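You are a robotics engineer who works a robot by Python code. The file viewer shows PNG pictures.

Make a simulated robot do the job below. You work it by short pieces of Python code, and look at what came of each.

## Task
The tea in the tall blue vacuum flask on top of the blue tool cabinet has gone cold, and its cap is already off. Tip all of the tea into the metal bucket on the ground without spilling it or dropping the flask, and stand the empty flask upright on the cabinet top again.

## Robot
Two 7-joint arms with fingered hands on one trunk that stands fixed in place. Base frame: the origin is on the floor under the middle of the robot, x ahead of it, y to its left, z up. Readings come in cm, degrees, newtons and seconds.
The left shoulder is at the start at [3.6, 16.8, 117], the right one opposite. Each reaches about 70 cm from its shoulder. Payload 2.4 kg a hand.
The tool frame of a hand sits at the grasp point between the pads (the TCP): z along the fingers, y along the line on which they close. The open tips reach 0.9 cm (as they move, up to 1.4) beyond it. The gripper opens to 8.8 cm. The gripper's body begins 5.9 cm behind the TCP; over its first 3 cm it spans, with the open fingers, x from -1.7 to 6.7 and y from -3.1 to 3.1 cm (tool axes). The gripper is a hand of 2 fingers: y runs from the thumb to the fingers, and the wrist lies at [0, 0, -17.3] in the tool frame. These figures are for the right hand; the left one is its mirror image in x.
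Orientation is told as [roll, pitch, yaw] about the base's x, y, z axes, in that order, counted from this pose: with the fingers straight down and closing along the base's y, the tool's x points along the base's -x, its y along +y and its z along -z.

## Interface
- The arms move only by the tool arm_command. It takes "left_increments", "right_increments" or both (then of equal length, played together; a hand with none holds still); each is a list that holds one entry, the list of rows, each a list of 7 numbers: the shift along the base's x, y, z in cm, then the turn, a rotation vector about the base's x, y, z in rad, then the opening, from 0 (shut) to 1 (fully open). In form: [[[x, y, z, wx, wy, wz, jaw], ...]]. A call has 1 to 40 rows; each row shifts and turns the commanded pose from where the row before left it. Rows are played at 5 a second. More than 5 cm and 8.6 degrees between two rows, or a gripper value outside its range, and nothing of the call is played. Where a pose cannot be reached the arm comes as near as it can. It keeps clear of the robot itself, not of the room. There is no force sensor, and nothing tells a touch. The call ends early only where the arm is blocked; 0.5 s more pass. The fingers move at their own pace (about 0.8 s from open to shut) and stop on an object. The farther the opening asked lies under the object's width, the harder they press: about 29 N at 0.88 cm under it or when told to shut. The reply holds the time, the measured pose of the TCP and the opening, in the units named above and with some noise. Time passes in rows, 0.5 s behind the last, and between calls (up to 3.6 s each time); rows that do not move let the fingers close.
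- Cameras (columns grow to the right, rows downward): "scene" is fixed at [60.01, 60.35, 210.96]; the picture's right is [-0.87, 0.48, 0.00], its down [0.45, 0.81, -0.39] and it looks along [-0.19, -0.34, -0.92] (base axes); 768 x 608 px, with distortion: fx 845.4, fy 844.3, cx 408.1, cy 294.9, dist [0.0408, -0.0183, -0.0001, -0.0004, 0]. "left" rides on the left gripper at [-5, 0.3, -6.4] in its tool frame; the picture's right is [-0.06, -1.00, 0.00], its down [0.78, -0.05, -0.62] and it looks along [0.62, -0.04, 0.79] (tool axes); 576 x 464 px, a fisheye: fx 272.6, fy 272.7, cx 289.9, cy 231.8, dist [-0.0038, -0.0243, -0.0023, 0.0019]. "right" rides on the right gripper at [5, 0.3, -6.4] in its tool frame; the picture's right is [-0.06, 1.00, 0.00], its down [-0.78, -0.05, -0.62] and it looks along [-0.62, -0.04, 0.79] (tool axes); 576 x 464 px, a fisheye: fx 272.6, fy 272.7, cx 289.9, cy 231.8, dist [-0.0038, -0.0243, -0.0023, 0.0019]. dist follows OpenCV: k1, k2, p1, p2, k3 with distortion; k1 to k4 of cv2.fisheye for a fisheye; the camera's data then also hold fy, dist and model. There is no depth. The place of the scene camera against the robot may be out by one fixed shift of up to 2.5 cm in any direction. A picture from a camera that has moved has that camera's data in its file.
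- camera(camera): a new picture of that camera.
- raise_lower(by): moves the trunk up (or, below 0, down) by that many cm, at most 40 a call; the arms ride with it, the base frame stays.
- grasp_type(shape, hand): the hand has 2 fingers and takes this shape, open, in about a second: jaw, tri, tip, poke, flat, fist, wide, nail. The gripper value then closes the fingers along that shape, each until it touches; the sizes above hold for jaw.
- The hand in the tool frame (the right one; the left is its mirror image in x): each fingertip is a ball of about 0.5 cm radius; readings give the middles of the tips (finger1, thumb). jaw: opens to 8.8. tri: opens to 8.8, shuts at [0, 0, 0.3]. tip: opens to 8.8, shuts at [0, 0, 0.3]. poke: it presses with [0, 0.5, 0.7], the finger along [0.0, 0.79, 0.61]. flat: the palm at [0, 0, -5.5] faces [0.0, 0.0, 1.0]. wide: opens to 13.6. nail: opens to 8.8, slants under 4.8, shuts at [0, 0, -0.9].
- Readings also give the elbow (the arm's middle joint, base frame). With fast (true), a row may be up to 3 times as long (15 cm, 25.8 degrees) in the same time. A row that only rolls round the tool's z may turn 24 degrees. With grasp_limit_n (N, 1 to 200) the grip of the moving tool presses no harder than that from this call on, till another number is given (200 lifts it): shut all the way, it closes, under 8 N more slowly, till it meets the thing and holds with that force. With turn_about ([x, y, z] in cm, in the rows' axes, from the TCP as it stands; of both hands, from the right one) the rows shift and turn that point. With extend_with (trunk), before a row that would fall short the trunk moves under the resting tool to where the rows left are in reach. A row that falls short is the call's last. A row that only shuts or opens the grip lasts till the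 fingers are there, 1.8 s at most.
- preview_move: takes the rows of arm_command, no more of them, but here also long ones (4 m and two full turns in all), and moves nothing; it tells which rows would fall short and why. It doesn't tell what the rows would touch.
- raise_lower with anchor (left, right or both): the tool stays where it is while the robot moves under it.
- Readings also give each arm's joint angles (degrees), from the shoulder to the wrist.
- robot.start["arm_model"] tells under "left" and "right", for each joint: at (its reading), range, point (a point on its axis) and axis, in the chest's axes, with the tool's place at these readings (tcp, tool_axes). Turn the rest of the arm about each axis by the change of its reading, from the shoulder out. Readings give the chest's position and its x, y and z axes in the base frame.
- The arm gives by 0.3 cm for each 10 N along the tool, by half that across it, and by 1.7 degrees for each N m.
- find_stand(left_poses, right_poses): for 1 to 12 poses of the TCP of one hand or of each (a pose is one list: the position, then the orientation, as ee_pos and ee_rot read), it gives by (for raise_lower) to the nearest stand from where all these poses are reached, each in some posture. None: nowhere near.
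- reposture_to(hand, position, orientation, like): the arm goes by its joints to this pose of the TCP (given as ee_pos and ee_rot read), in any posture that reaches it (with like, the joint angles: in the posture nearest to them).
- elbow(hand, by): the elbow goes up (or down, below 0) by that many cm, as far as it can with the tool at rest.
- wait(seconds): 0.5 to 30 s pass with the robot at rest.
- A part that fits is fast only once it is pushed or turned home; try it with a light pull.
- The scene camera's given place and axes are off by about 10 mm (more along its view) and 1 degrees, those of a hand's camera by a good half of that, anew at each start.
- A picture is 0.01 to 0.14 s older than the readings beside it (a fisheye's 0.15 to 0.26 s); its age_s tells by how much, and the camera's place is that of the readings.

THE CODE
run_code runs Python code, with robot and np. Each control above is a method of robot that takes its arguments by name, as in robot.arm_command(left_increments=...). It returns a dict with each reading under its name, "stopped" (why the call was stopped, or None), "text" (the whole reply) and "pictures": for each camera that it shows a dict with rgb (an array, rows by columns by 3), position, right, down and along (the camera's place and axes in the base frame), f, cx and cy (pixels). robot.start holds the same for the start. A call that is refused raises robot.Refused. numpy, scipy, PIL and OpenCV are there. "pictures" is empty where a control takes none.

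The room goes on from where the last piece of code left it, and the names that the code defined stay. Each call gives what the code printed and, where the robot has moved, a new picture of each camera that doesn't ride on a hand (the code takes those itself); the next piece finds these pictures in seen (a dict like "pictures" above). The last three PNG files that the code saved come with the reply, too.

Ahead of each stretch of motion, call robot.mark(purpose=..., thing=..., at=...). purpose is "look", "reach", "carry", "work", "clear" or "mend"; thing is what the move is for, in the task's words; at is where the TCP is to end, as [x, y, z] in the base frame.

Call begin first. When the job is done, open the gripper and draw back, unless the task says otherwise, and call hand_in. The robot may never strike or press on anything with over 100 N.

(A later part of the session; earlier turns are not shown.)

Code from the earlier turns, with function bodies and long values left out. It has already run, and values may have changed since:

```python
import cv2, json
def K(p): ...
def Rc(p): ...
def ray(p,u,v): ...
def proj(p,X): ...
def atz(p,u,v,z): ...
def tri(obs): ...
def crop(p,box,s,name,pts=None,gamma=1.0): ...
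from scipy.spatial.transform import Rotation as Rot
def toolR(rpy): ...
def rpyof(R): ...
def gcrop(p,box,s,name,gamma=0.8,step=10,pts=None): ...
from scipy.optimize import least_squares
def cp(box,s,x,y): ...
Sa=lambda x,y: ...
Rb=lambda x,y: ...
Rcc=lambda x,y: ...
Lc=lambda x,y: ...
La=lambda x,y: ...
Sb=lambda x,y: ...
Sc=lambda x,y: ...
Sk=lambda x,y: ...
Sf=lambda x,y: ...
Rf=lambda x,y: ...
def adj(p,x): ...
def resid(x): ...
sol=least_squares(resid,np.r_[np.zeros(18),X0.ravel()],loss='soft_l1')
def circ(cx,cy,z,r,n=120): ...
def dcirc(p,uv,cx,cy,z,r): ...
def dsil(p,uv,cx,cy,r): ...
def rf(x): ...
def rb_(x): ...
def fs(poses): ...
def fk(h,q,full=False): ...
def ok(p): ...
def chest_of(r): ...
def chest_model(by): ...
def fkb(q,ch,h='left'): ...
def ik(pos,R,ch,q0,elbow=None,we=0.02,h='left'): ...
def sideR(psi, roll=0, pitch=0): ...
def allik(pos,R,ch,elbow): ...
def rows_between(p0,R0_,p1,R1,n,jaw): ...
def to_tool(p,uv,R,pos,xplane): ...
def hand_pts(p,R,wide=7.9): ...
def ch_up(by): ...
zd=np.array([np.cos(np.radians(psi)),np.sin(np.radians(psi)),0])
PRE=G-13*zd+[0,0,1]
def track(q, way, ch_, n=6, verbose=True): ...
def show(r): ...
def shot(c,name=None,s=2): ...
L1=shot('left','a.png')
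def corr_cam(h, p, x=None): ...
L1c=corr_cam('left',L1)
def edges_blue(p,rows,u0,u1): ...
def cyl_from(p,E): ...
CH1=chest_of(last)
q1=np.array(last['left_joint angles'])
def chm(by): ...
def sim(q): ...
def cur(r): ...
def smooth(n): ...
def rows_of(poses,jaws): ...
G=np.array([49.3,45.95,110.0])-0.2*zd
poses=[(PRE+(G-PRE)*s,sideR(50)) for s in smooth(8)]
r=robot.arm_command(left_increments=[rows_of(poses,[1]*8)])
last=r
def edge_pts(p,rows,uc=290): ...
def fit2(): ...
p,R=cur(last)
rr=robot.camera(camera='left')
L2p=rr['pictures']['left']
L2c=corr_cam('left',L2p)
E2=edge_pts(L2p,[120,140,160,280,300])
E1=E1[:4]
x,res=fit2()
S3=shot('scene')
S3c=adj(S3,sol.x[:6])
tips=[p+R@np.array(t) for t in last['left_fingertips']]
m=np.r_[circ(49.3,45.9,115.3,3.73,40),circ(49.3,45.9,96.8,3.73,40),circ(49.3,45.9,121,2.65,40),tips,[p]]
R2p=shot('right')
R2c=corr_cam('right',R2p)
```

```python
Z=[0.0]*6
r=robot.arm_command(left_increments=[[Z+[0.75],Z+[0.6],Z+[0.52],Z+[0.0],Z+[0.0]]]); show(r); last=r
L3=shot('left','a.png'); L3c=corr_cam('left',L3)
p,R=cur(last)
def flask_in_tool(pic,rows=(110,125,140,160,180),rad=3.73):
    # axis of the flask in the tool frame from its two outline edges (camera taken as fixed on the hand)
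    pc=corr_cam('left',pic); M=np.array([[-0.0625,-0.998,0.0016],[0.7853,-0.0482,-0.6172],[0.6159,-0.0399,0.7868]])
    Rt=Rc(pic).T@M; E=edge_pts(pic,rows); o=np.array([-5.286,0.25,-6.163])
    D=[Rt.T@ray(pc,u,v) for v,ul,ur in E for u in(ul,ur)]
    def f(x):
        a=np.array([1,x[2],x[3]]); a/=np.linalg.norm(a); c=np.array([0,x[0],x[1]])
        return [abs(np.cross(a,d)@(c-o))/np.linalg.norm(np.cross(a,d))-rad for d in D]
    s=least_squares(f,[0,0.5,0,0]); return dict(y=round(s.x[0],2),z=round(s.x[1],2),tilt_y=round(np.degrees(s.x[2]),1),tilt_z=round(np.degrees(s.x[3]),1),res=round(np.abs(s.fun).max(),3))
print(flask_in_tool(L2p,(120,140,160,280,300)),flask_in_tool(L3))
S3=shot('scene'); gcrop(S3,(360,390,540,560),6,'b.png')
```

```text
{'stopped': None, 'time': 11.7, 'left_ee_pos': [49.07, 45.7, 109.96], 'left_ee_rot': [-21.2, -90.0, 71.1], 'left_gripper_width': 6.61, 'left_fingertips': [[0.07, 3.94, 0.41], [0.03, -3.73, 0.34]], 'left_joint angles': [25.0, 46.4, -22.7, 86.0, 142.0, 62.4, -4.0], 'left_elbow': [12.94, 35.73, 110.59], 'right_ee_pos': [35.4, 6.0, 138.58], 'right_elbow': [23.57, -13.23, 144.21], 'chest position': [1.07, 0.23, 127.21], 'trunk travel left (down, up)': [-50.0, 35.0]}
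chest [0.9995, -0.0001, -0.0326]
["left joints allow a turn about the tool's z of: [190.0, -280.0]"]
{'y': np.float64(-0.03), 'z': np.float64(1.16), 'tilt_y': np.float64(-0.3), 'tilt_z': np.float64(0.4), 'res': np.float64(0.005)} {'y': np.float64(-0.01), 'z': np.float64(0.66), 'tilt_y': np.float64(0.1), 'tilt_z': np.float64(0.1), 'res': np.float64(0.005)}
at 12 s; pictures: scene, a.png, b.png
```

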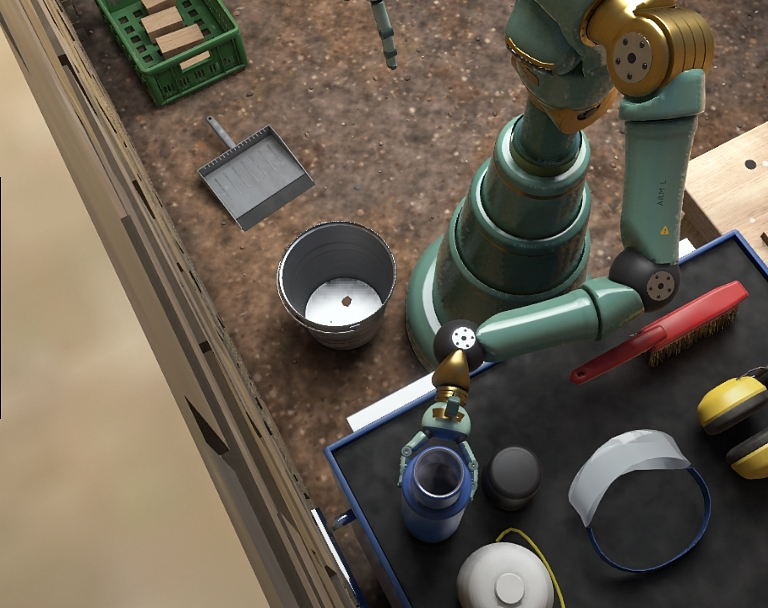

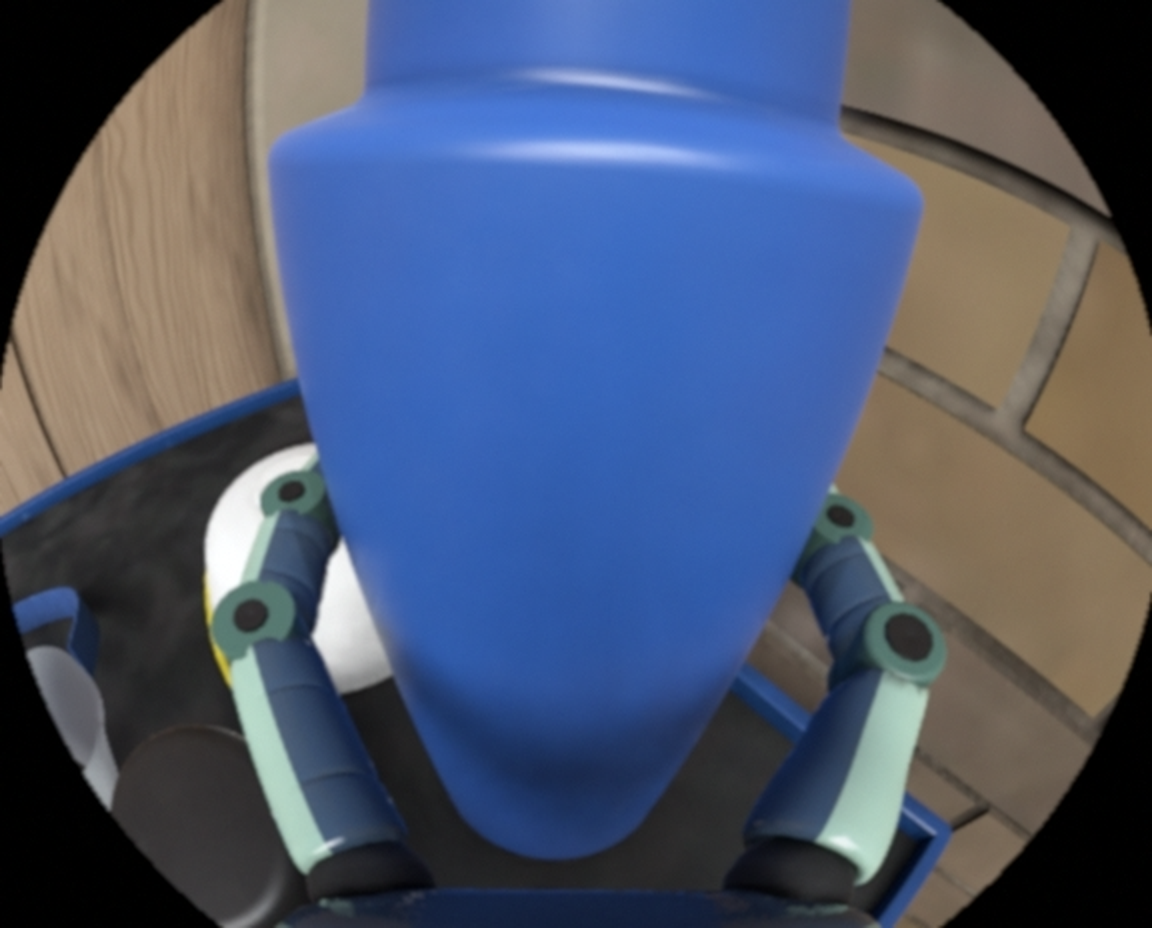

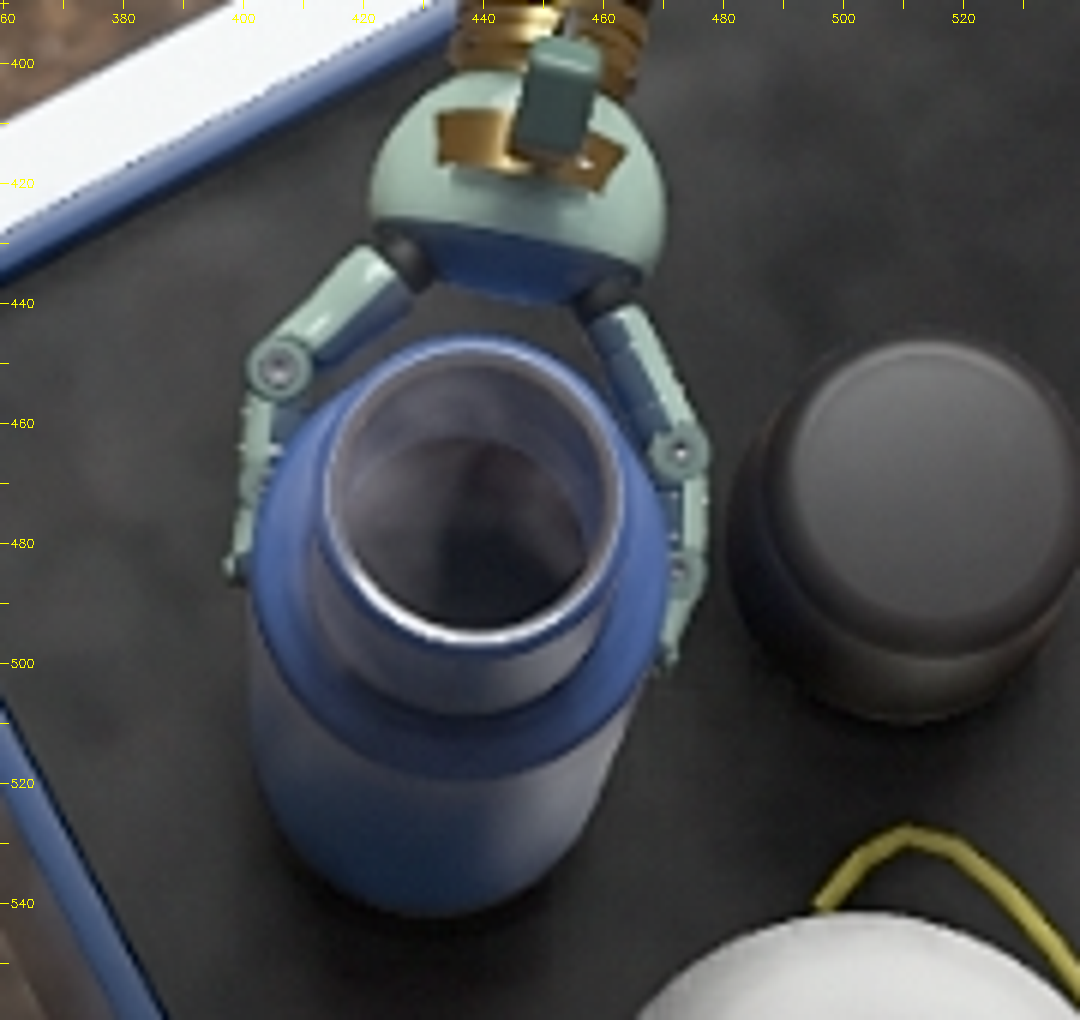

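```python
GRASP=G.copy()
robot.mark(purpose='carry',thing='blue vacuum flask',at=[float(v) for v in (G+[0,0,4]).round(1)])
poses=[(G+np.array([0,0,4.])*s,sideR(50)) for s in smooth(5)]
r=robot.arm_command(left_increments=[rows_of(poses,[0]*5)]); show(r); last=r; CMD=(G+[0,0,4.],sideR(50))
L4=shot('left','a.png')
print(flask_in_tool(L4))
def bottom_v(pic,u=278):
    a=cv2.GaussianBlur(pic['rgb'].astype(float),(0,0),0.7); b=((a[...,2]-a[...,0])/(a.sum(2)+30)*3)[:,u-3:u+4].mean(1)
    k=380
    while b[k]>0.4 and k<460:k+=1
    return round(k-1+(b[k-1]-0.4)/(b[k-1]-b[k]),1)
def shoulder_v(pic,u=298):
    a=pic['rgb'][:,u-5:u+6,0].astype(float).mean(1); return int(np.argmax(a[55:130])+55)
print(bottom_v(L3),bottom_v(L4),shoulder_v(L3),shoulder_v(L4))
R4=shot('right'); gcrop(R4,(430,90,576,270),6,'b.png')
```

```text
{'stopped': None, 'time': 13.1, 'left_ee_pos': [49.12, 45.81, 113.97], 'left_ee_rot': [-9.9, -89.9, 59.9], 'left_gripper_width': 6.56, 'left_fingertips': [[0.07, 3.94, 0.41], [-0.03, -3.57, 0.39]], 'left_joint angles': [26.9, 48.8, -20.5, 91.6, 147.7, 65.1, -11.0], 'left_elbow': [12.85, 36.46, 111.62], 'right_ee_pos': [35.42, 6.05, 138.6], 'right_elbow': [23.72, -13.19, 144.7], 'chest position': [1.33, 0.31, 127.17], 'trunk travel left (down, up)': [-50.0, 35.0]}
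chest [0.9994, -0.0001, -0.0336]
["left joints allow a turn about the tool's z of: [180.0, -290.0]"]
{'y': np.float64(0.01), 'z': np.float64(0.68), 'tilt_y': np.float64(0.3), 'tilt_z': np.float64(-3.7), 'res': np.float64(0.01)}
430.3 548.1 75 63
at 13 s; pictures: scene, a.png, b.png
```

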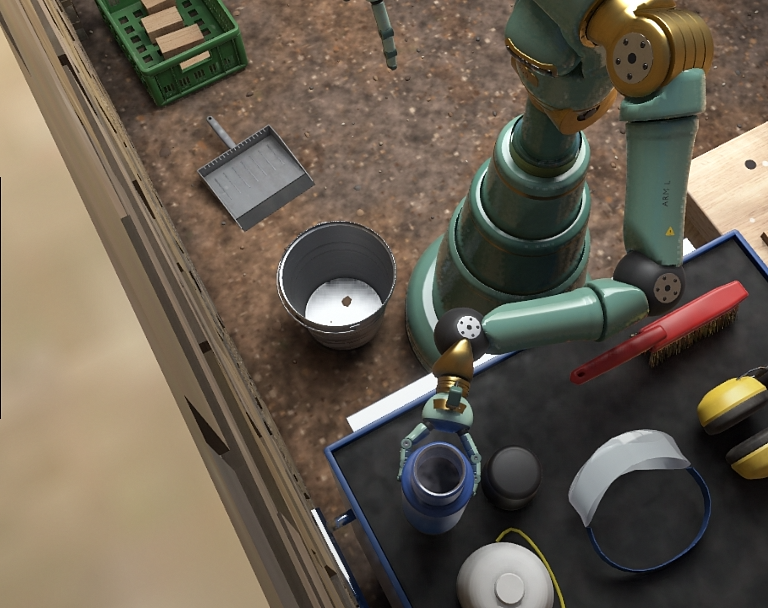

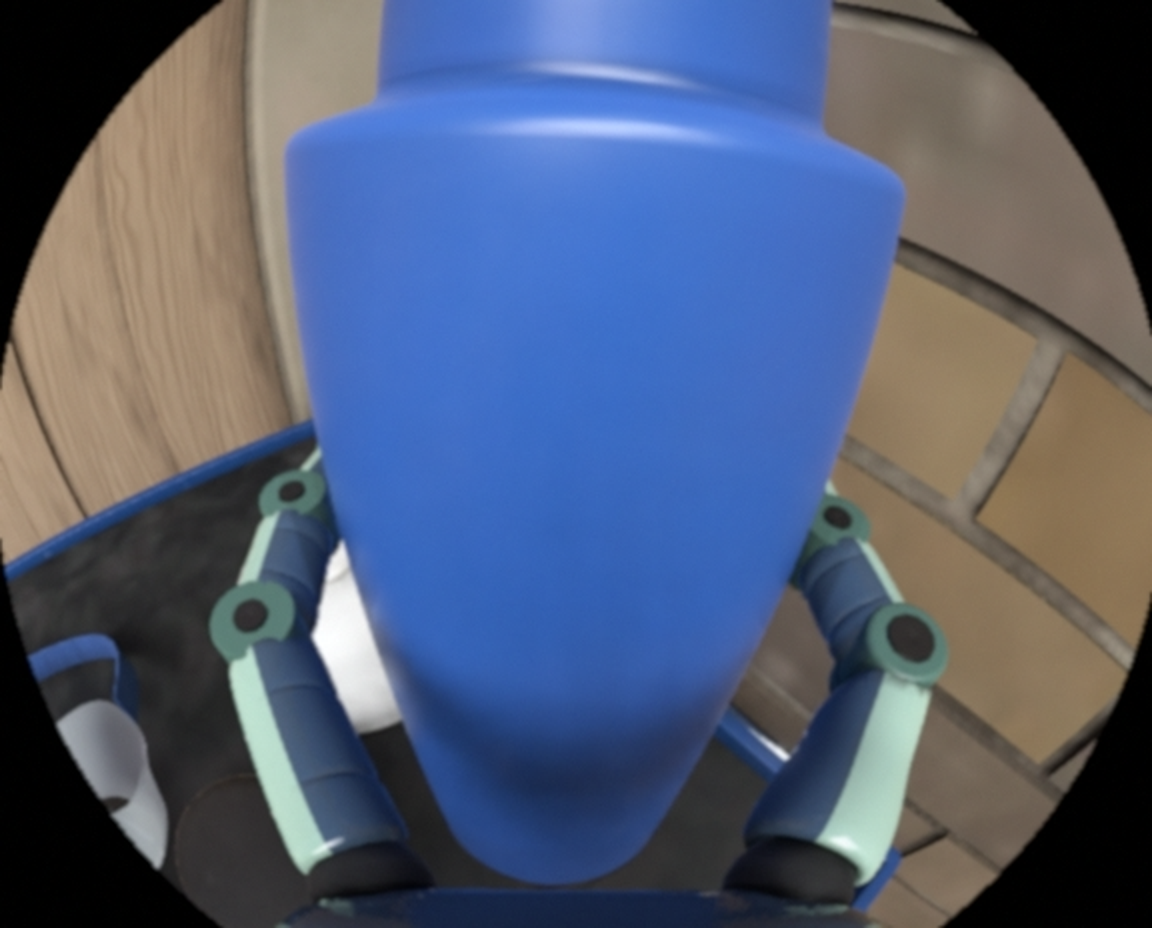

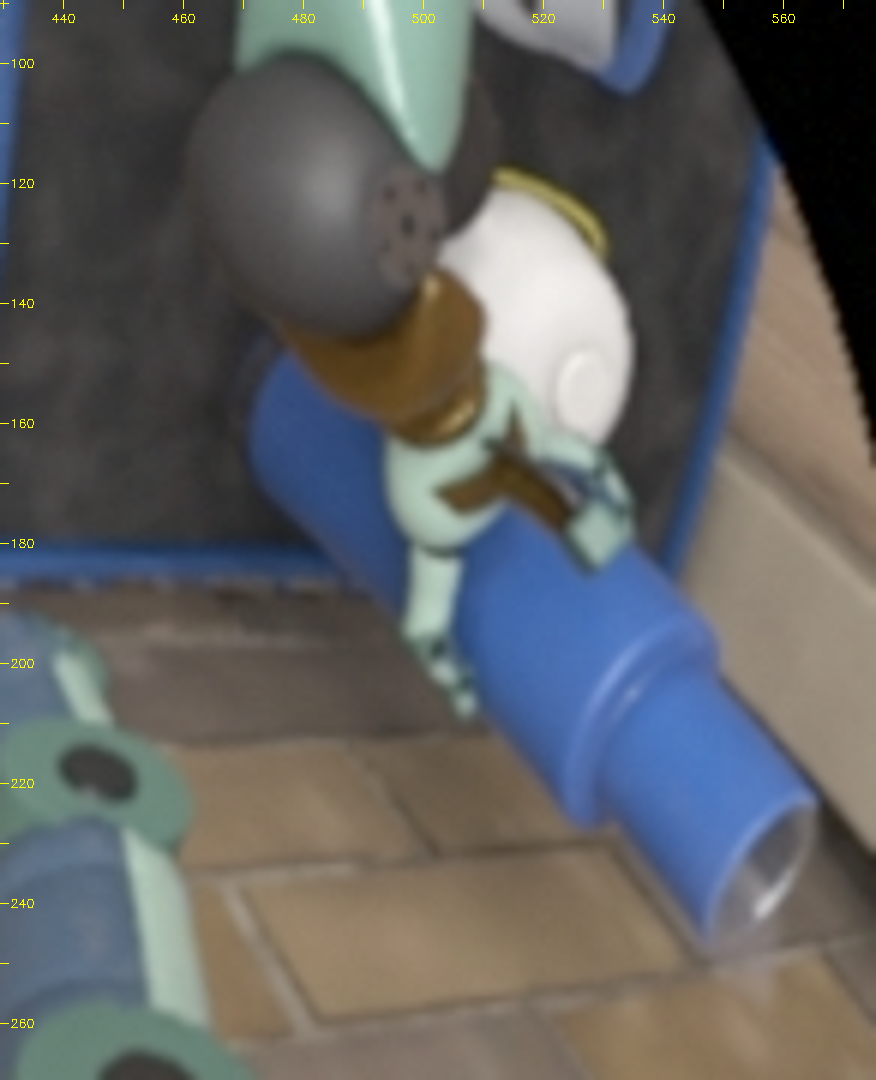

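```python
p,R=cur(last)
for n,uv in dict(f_dip=(145.5,245),f_pip=(125,307.5),t_dip=(418.5,258),t_pip=(455,318.5)).items(): print(n,to_tool(corr_cam('left',L4),uv,R,p,-0.85))
A=G+[0,0,4.]; B=G+[0,0,0.35]; Cc=G-0.9*zd+[0,0,0.0]
robot.mark(purpose='mend',thing='blue vacuum flask',at=[float(v) for v in Cc.round(1)])
poses=[(A+(B-A)*s,sideR(50)) for s in smooth(4)]+[((B+Cc)/2,sideR(50))]+[(Cc,sideR(50))]*5
r=robot.arm_command(left_increments=[rows_of(poses,[0]*7+[0.55,0.7,1.0])]); show(r); last=r; CMD=(Cc,sideR(50))
L5=shot('left','a.png'); print(flask_in_tool(L5))
S3=shot('scene'); S3c=adj(S3,sol.x[:6]); gcrop(S3,(360,390,540,560),6,'b.png')
```

```text
f_dip [-0.85  3.7  -1.51]
f_pip [-0.85  3.44 -3.5 ]
t_dip [-0.85 -3.48 -1.54]
t_pip [-0.85 -3.77 -3.54]
{'stopped': None, 'time': 16.8, 'left_ee_pos': [48.66, 45.03, 110.03], 'left_ee_rot': [-21.7, -90.0, 71.6], 'left_gripper_width': 13.33, 'left_fingertips': [[0.02, 7.24, -1.47], [0.01, -7.03, -1.18]], 'left_joint angles': [23.8, 46.8, -22.6, 88.4, 142.3, 64.1, -4.4], 'left_elbow': [12.43, 35.77, 110.49], 'right_ee_pos': [35.4, 6.01, 138.58], 'right_elbow': [23.6, -13.34, 144.27], 'chest position': [1.16, 0.19, 127.24], 'trunk travel left (down, up)': [-50.0, 35.0]}
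chest [0.9995, -0.0001, -0.0329]
["left joints allow a turn about the tool's z of: [190.0, -280.0]"]
{'y': np.float64(-0.01), 'z': np.float64(0.6), 'tilt_y': np.float64(0.3), 'tilt_z': np.float64(-0.2), 'res': np.float64(0.003)}
at 17 s; pictures: scene, a.png, b.png
```

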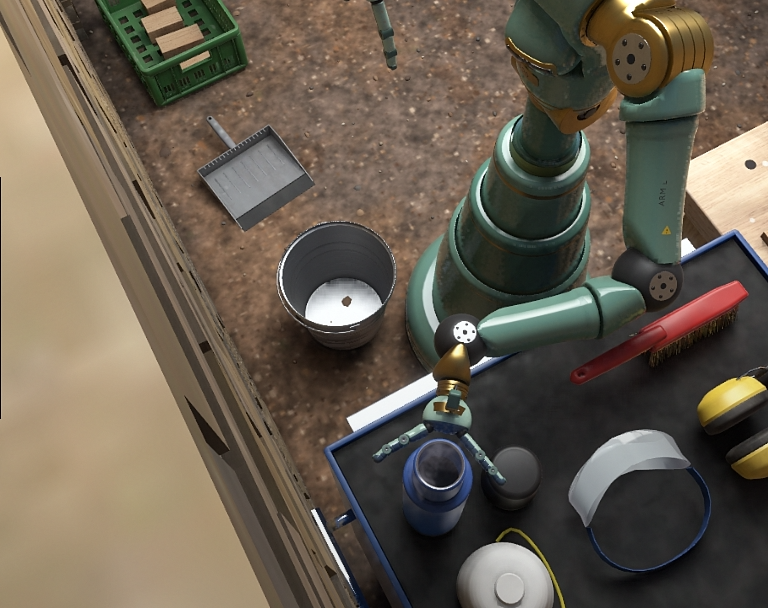

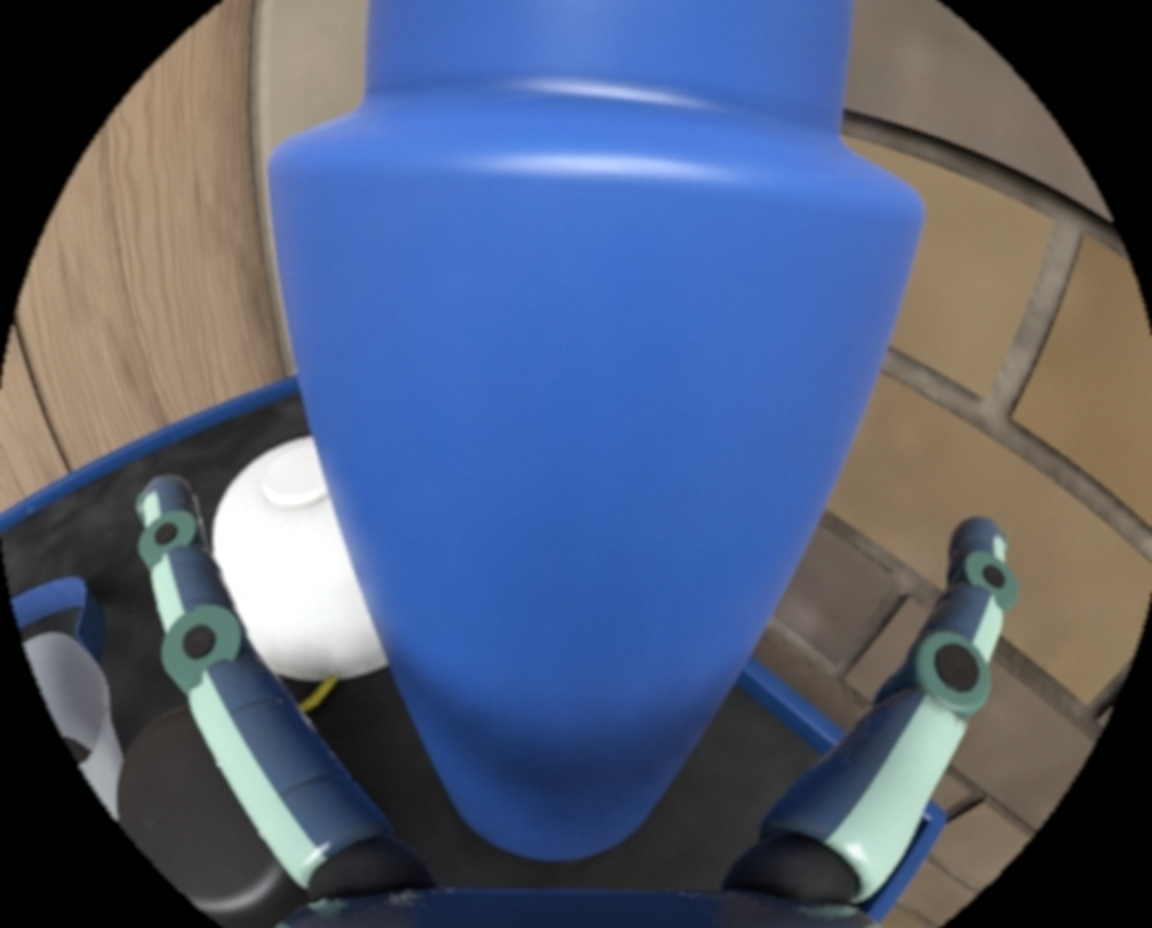

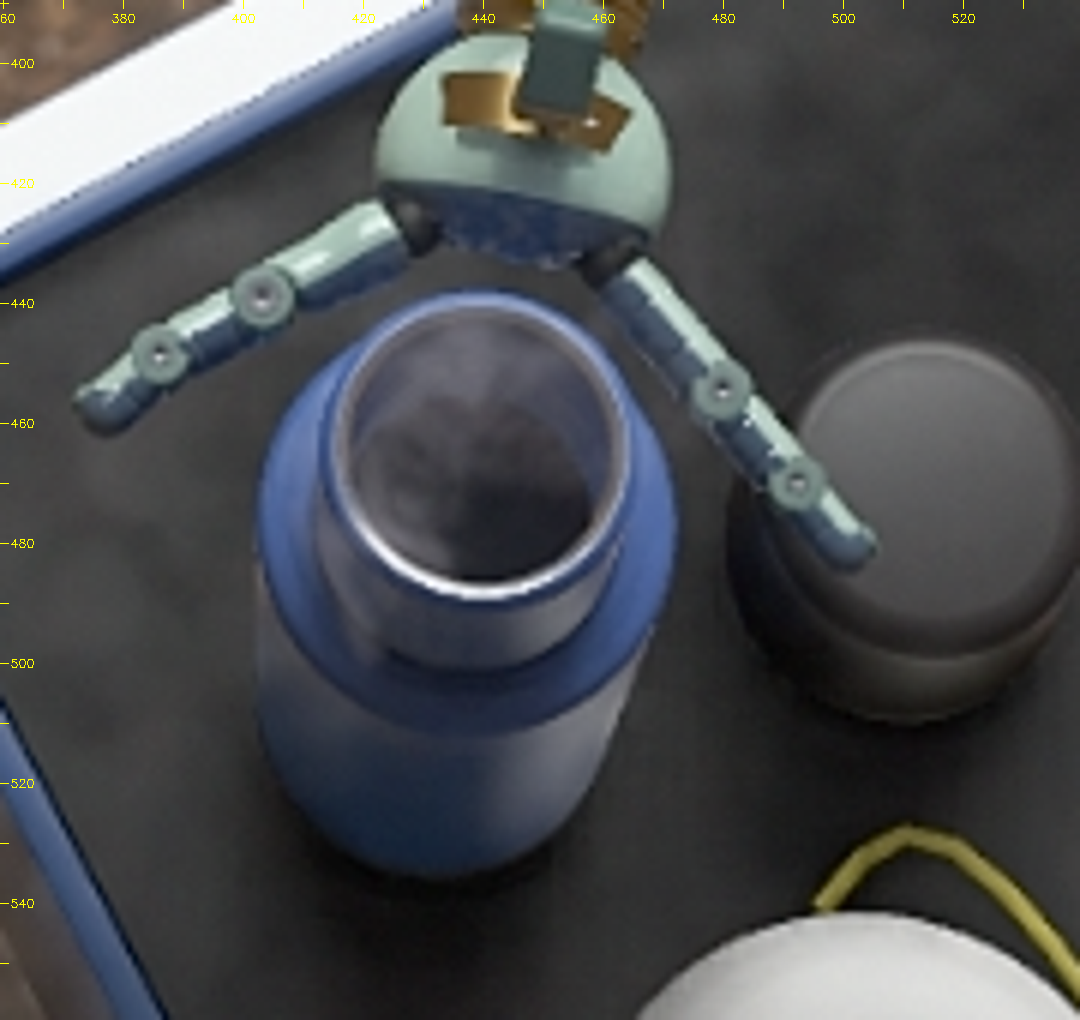

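```python
G2=Cc+2.0*zd+[0,0,-1.3]
robot.mark(purpose='mend',thing='blue vacuum flask',at=[float(v) for v in G2.round(1)])
poses=[(Cc+(G2-Cc)*s,sideR(50)) for s in (0,0.4,0.8,1,1,1,1,1,1,1)]
r=robot.arm_command(left_increments=[rows_of(poses,[1,1,1,0.88,0.76,0.64,0.52,0,0])]); show(r); last=r; CMD=(G2,sideR(50))
L6=shot('left','a.png')
try: print(flask_in_tool(L6,(150,170,190,210)))
except Exception as e: print(e)
S3=shot('scene'); S3c=adj(S3,sol.x[:6]); gcrop(S3,(360,390,540,560),6,'b.png')
R4=shot('right'); gcrop(R4,(430,90,576,270),6,'c.png')
```

```text
{'stopped': None, 'time': 21.1, 'left_ee_pos': [49.9, 46.81, 108.64], 'left_ee_rot': [-29.0, -89.9, 79.0], 'left_gripper_width': 8.14, 'left_fingertips': [[0.01, 3.98, 0.53], [-0.01, -4.32, 0.51]], 'left_joint angles': [26.7, 45.0, -23.5, 80.2, 139.8, 58.9, -1.2], 'left_elbow': [13.31, 34.9, 110.37], 'right_ee_pos': [35.4, 6.0, 138.58], 'right_elbow': [23.6, -13.34, 144.27], 'chest position': [1.16, 0.16, 127.24], 'trunk travel left (down, up)': [-50.0, 35.0]}
chest [0.9995, -0.0002, -0.0328]
["left joints allow a turn about the tool's z of: [200.0, -280.0]"]
{'y': np.float64(0.02), 'z': np.float64(0.39), 'tilt_y': np.float64(-1.2), 'tilt_z': np.float64(21.0), 'res': np.float64(0.0)}
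at 21 s; pictures: scene, a.png, b.png, c.png
```

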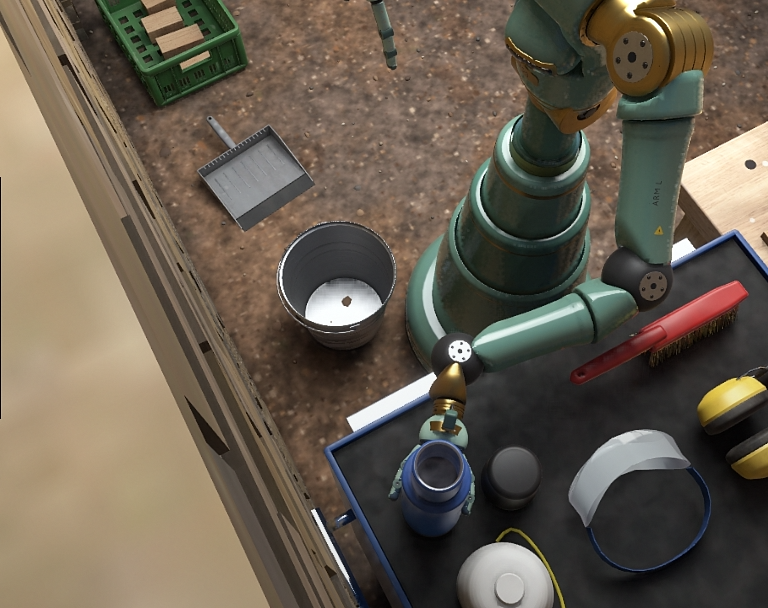

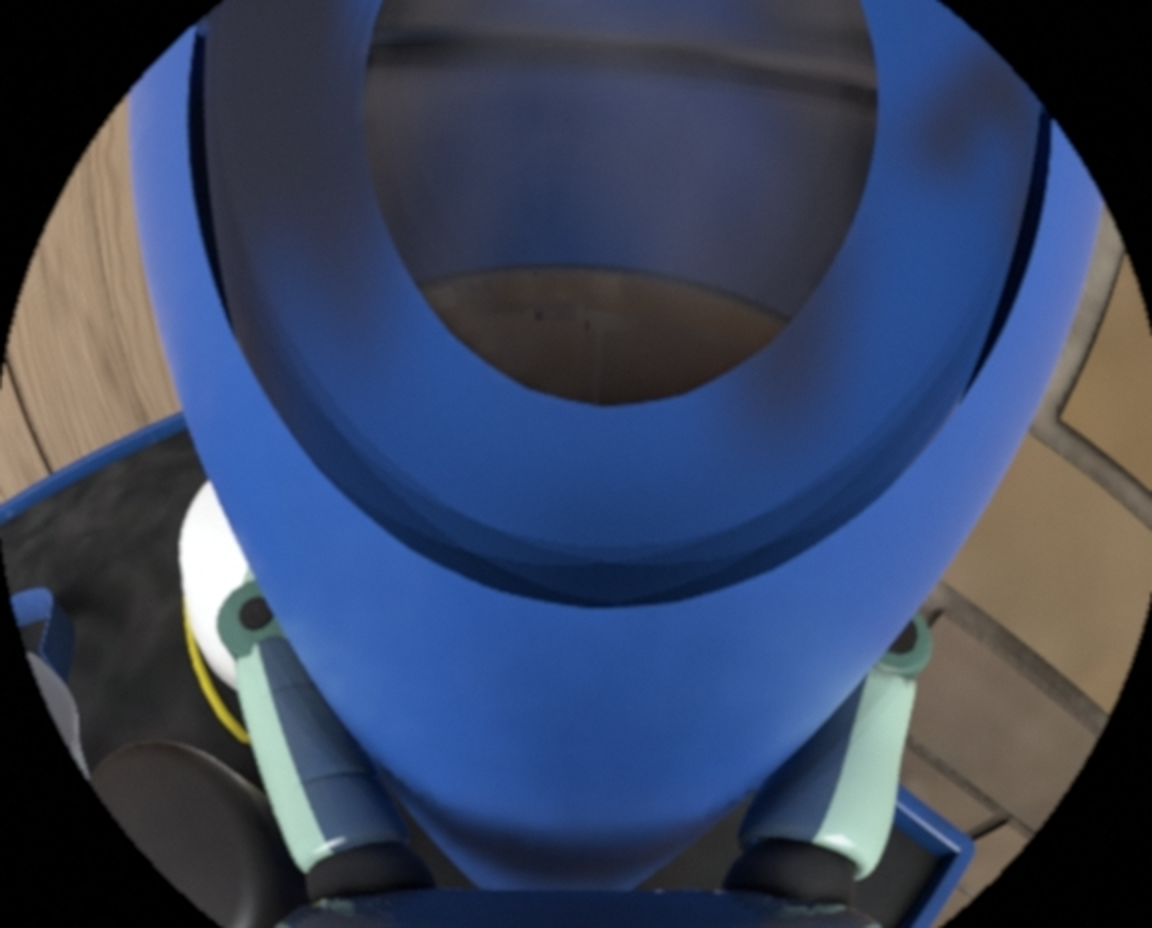

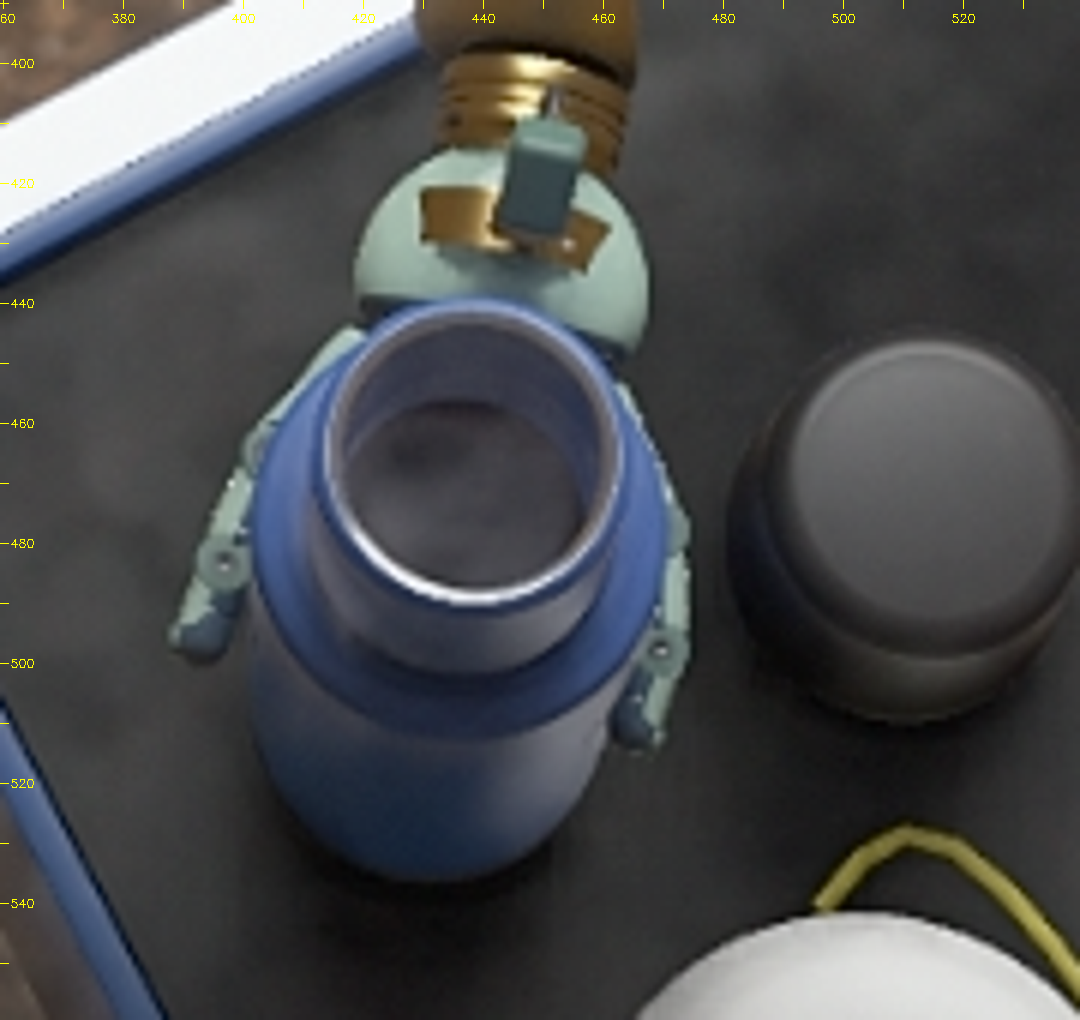

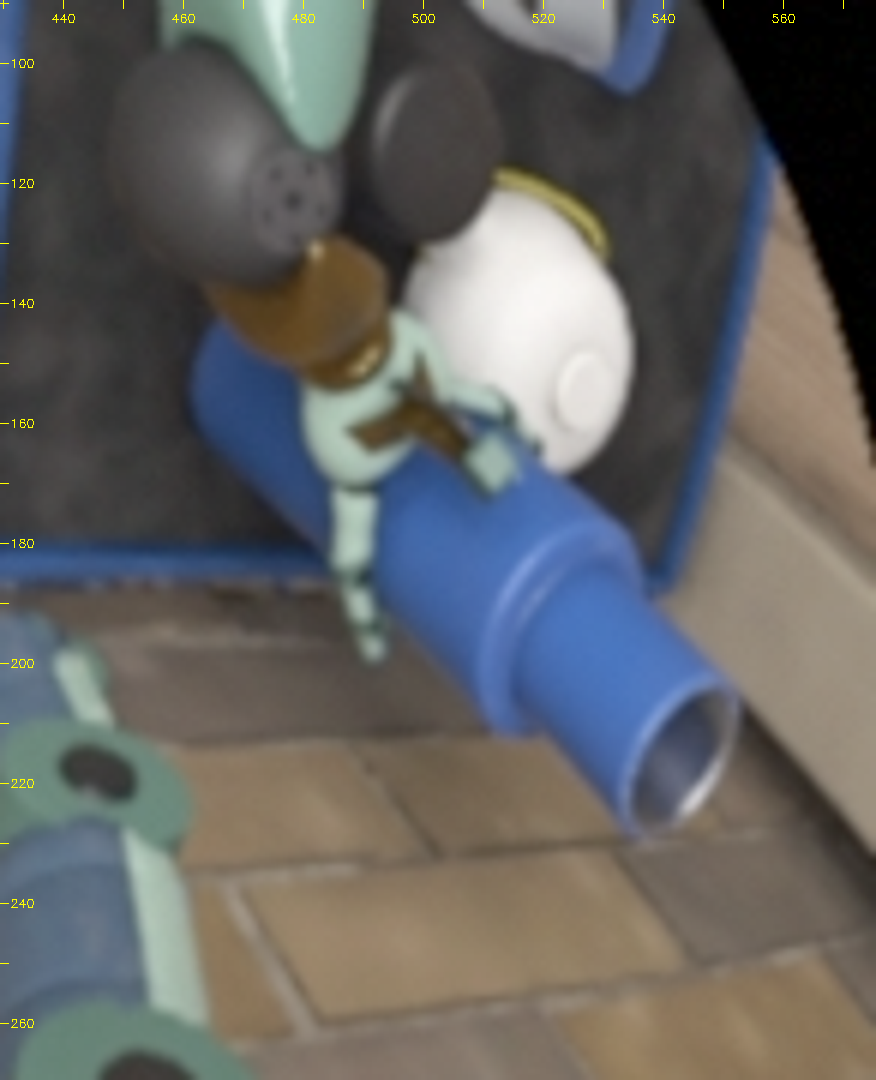

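```python
def outer_edges(p,rows):
    a=cv2.GaussianBlur(p['rgb'].astype(float),(0,0),0.8); b=(a[...,2]-a[...,0])/(a.sum(2)+30)*3; out=[]
    for v in rows:
        s=b[v]
        for sg,u0 in((1,int(np.interp(v,[100,290],[70,125]))-22),(-1,int(np.interp(v,[110,290],[548,472]))+22)):
            k=min(u0,570)
            for _ in range(60):
                if all(s[k+sg*j]>0.35 for j in range(8)): break
                k+=sg
            else: continue
            hi=s[k+4*sg]; lo=s[k-3*sg]; th=(hi+lo)/2
            if hi-lo<0.25: continue
            seg=[k-3*sg+j*sg for j in range(8)]
            for j0,j1 in zip(seg[:-1],seg[1:]):
                if s[j0]<th<=s[j1]: out.append((j0+sg*(th-s[j0])/(s[j1]-s[j0]),v)); break
    return out
def hold(pic,name=None,rad=3.73):
    pc=corr_cam('left',pic); M=np.array([[-0.0625,-0.998,0.0016],[0.7853,-0.0482,-0.6172],[0.6159,-0.0399,0.7868]])
    Rt=Rc(pic).T@M; E=outer_edges(pic,range(120,290,8)); o=np.array([-5.286,0.25,-6.163])
    D=[Rt.T@ray(pc,u,v) for u,v in E]
    def f(x):
        a=np.array([1,x[2],x[3]]); a/=np.linalg.norm(a); c=np.array([0,x[0],x[1]])
        return [abs(np.cross(a,d)@(c-o))/np.linalg.norm(np.cross(a,d))-rad for d in D]
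    s=least_squares(f,[0,-1.3,0,0],loss='cauchy',f_scale=0.005)
    if name: gcrop(pic,(0,0,576,464),2,name,gamma=1,step=50,pts=E)
    return 'y %.2f z %.2f tilt_y %.1f tilt_z %.1f n %d med %.3f'%(s.x[0],s.x[1],np.degrees(s.x[2]),np.degrees(s.x[3]),len(E),np.median(np.abs(s.fun)))
print(hold(L6))
GRASP=G2.copy()
robot.mark(purpose='carry',thing='blue vacuum flask',at=[float(v) for v in (G2+[0,0,4]).round(1)])
poses=[(G2+np.array([0,0,4.])*s,sideR(50)) for s in smooth(5)]
r=robot.arm_command(left_increments=[rows_of(poses,[0]*5)]); show(r); last=r; CMD=(G2+[0,0,4.],sideR(50))
L7=shot('left'); print(hold(L7,'a.png'))
S3=shot('scene'); gcrop(S3,(360,390,540,560),6,'b.png')
R5=shot('right'); gcrop(R5,(430,90,576,270),6,'c.png')
```

```text
y -0.11 z -1.23 tilt_y -0.0 tilt_z 0.3 n 43 med 0.002
{'stopped': None, 'time': 22.6, 'left_ee_pos': [49.81, 46.73, 112.69], 'left_ee_rot': [-150.1, -90.0, -160.0], 'left_gripper_width': 7.16, 'left_fingertips': [[0.0, 3.63, 0.47], [-0.02, -4.06, 0.51]], 'left_joint angles': [27.7, 47.8, -21.2, 86.8, 145.6, 61.9, -8.5], 'left_elbow': [13.32, 36.21, 111.35], 'right_ee_pos': [35.43, 6.04, 138.6], 'right_elbow': [23.47, -13.62, 144.51], 'chest position': [1.29, 0.37, 127.2], 'trunk travel left (down, up)': [-50.0, 35.0]}
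chest [0.9994, -0.0001, -0.0338]
["left joints allow a turn about the tool's z of: [190.0, -290.0]"]
y -0.12 z -1.25 tilt_y 0.6 tilt_z -4.4 n 43 med 0.003
at 23 s; pictures: scene, a.png, b.png, c.png
```

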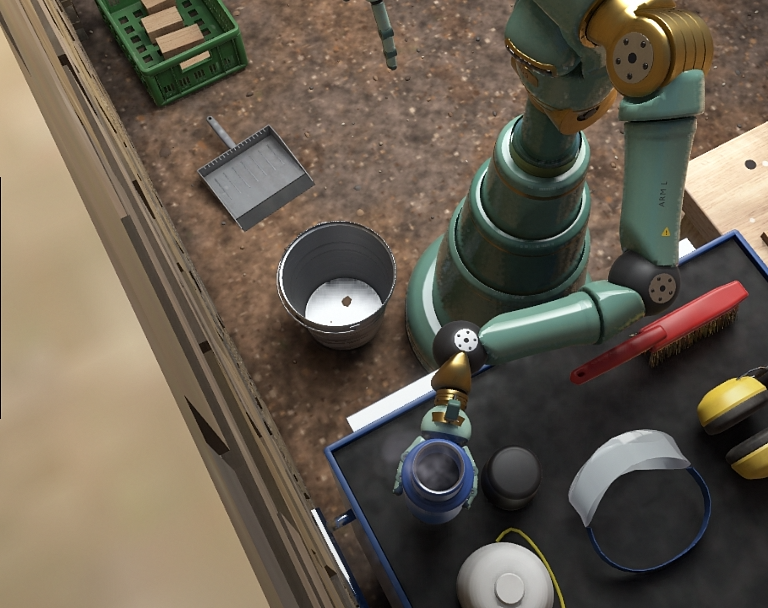

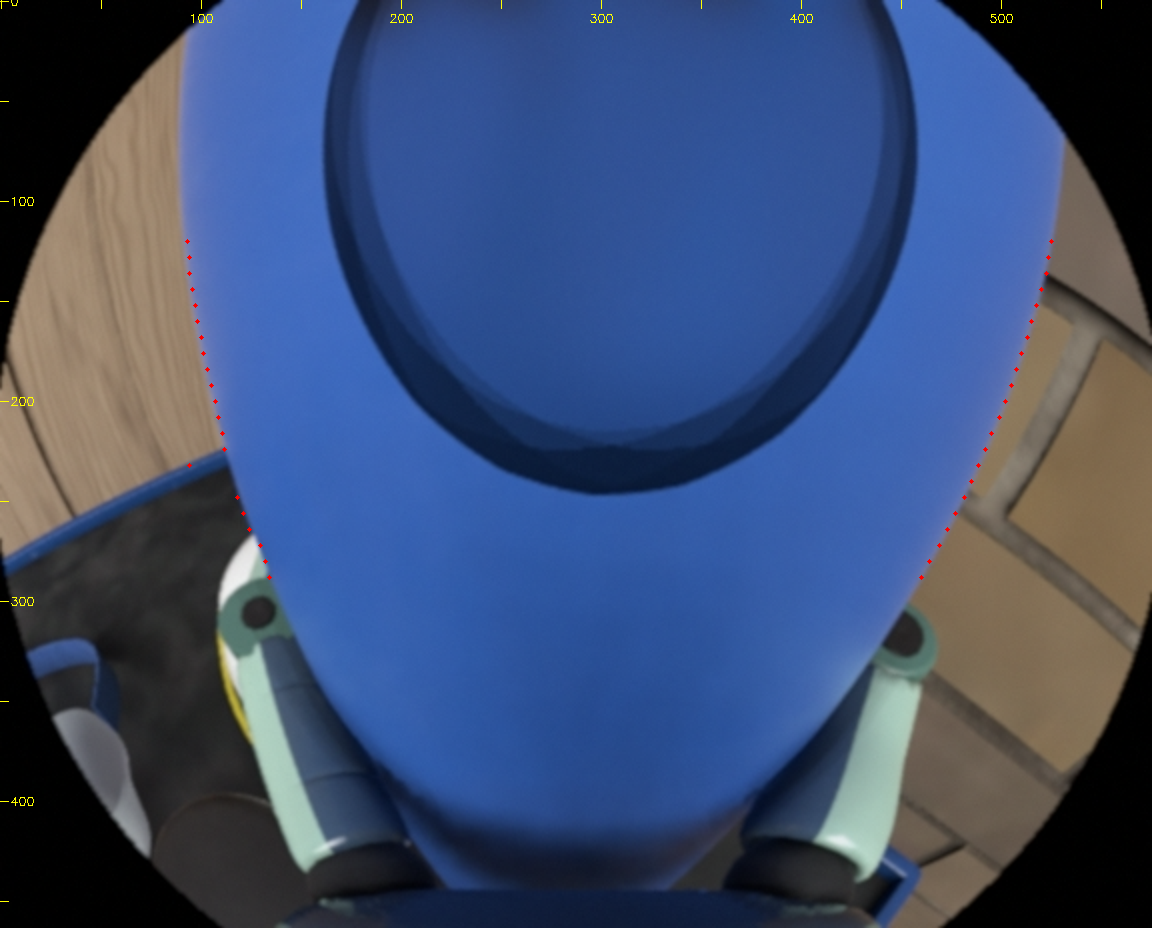

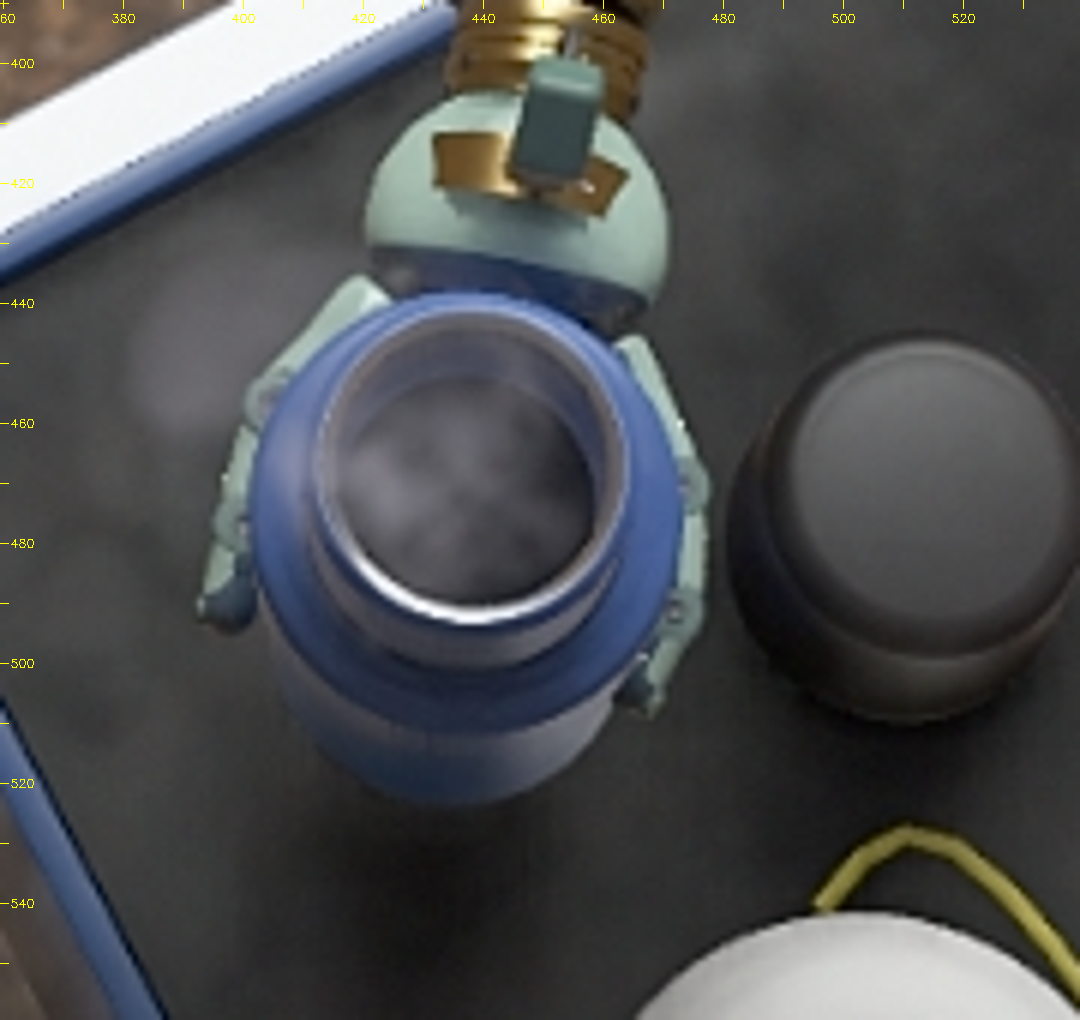

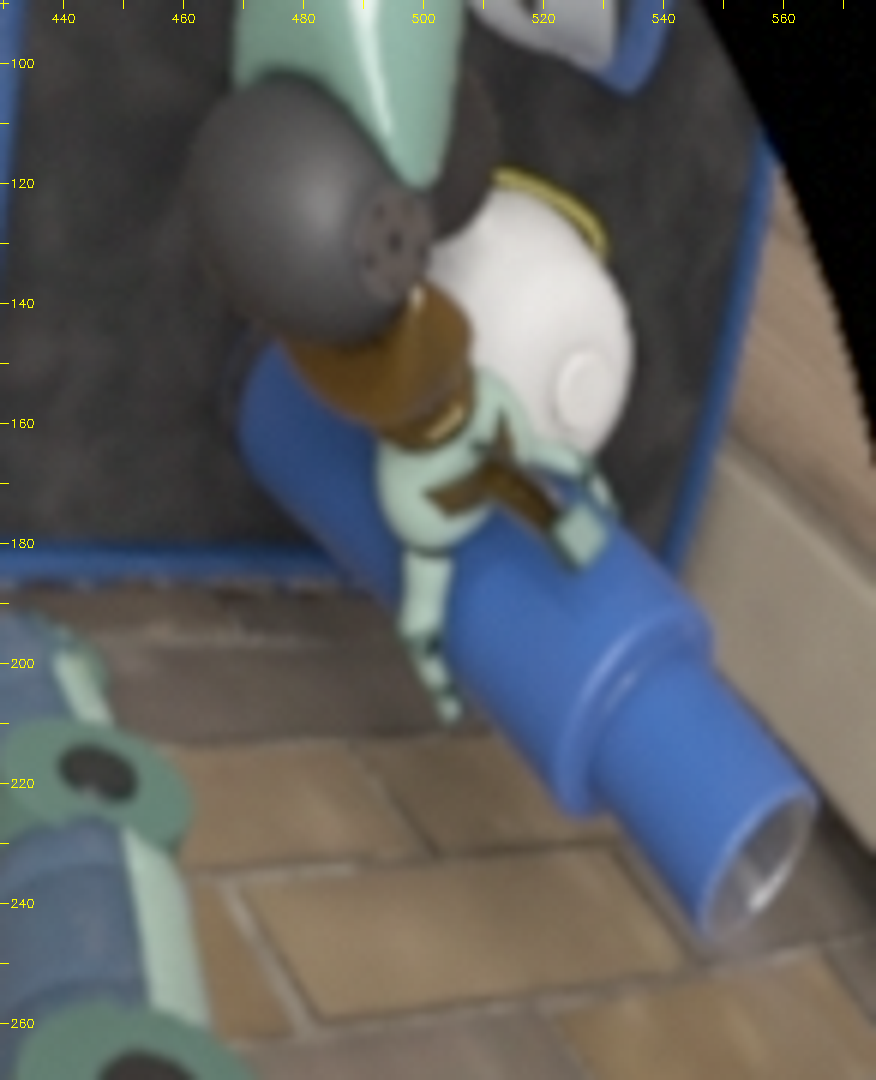

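```python
r=robot.wait(seconds=1.5); show(r); last=r
L8=shot('left'); print(hold(L8,'a.png'))
S3=shot('scene'); gcrop(S3,(360,390,540,560),6,'b.png')
```

```text
{'stopped': None, 'time': 24.1, 'left_ee_pos': [49.81, 46.73, 112.67], 'left_ee_rot': [-155.7, -89.9, -154.3], 'left_gripper_width': 6.77, 'left_fingertips': [[-0.02, 3.44, 0.4], [0.12, -3.68, 0.56]], 'left_joint angles': [27.7, 47.7, -21.2, 86.8, 145.5, 61.8, -8.4], 'left_elbow': [13.26, 35.96, 111.14], 'right_ee_pos': [35.43, 6.04, 138.6], 'right_elbow': [23.47, -13.62, 144.51], 'chest position': [1.29, 0.37, 127.2], 'trunk travel left (down, up)': [-50.0, 35.0]}
chest [0.9994, -0.0001, -0.0338]
y -0.09 z -1.31 tilt_y 0.7 tilt_z -4.6 n 43 med 0.002
at 24 s; pictures: scene, a.png, b.png
```

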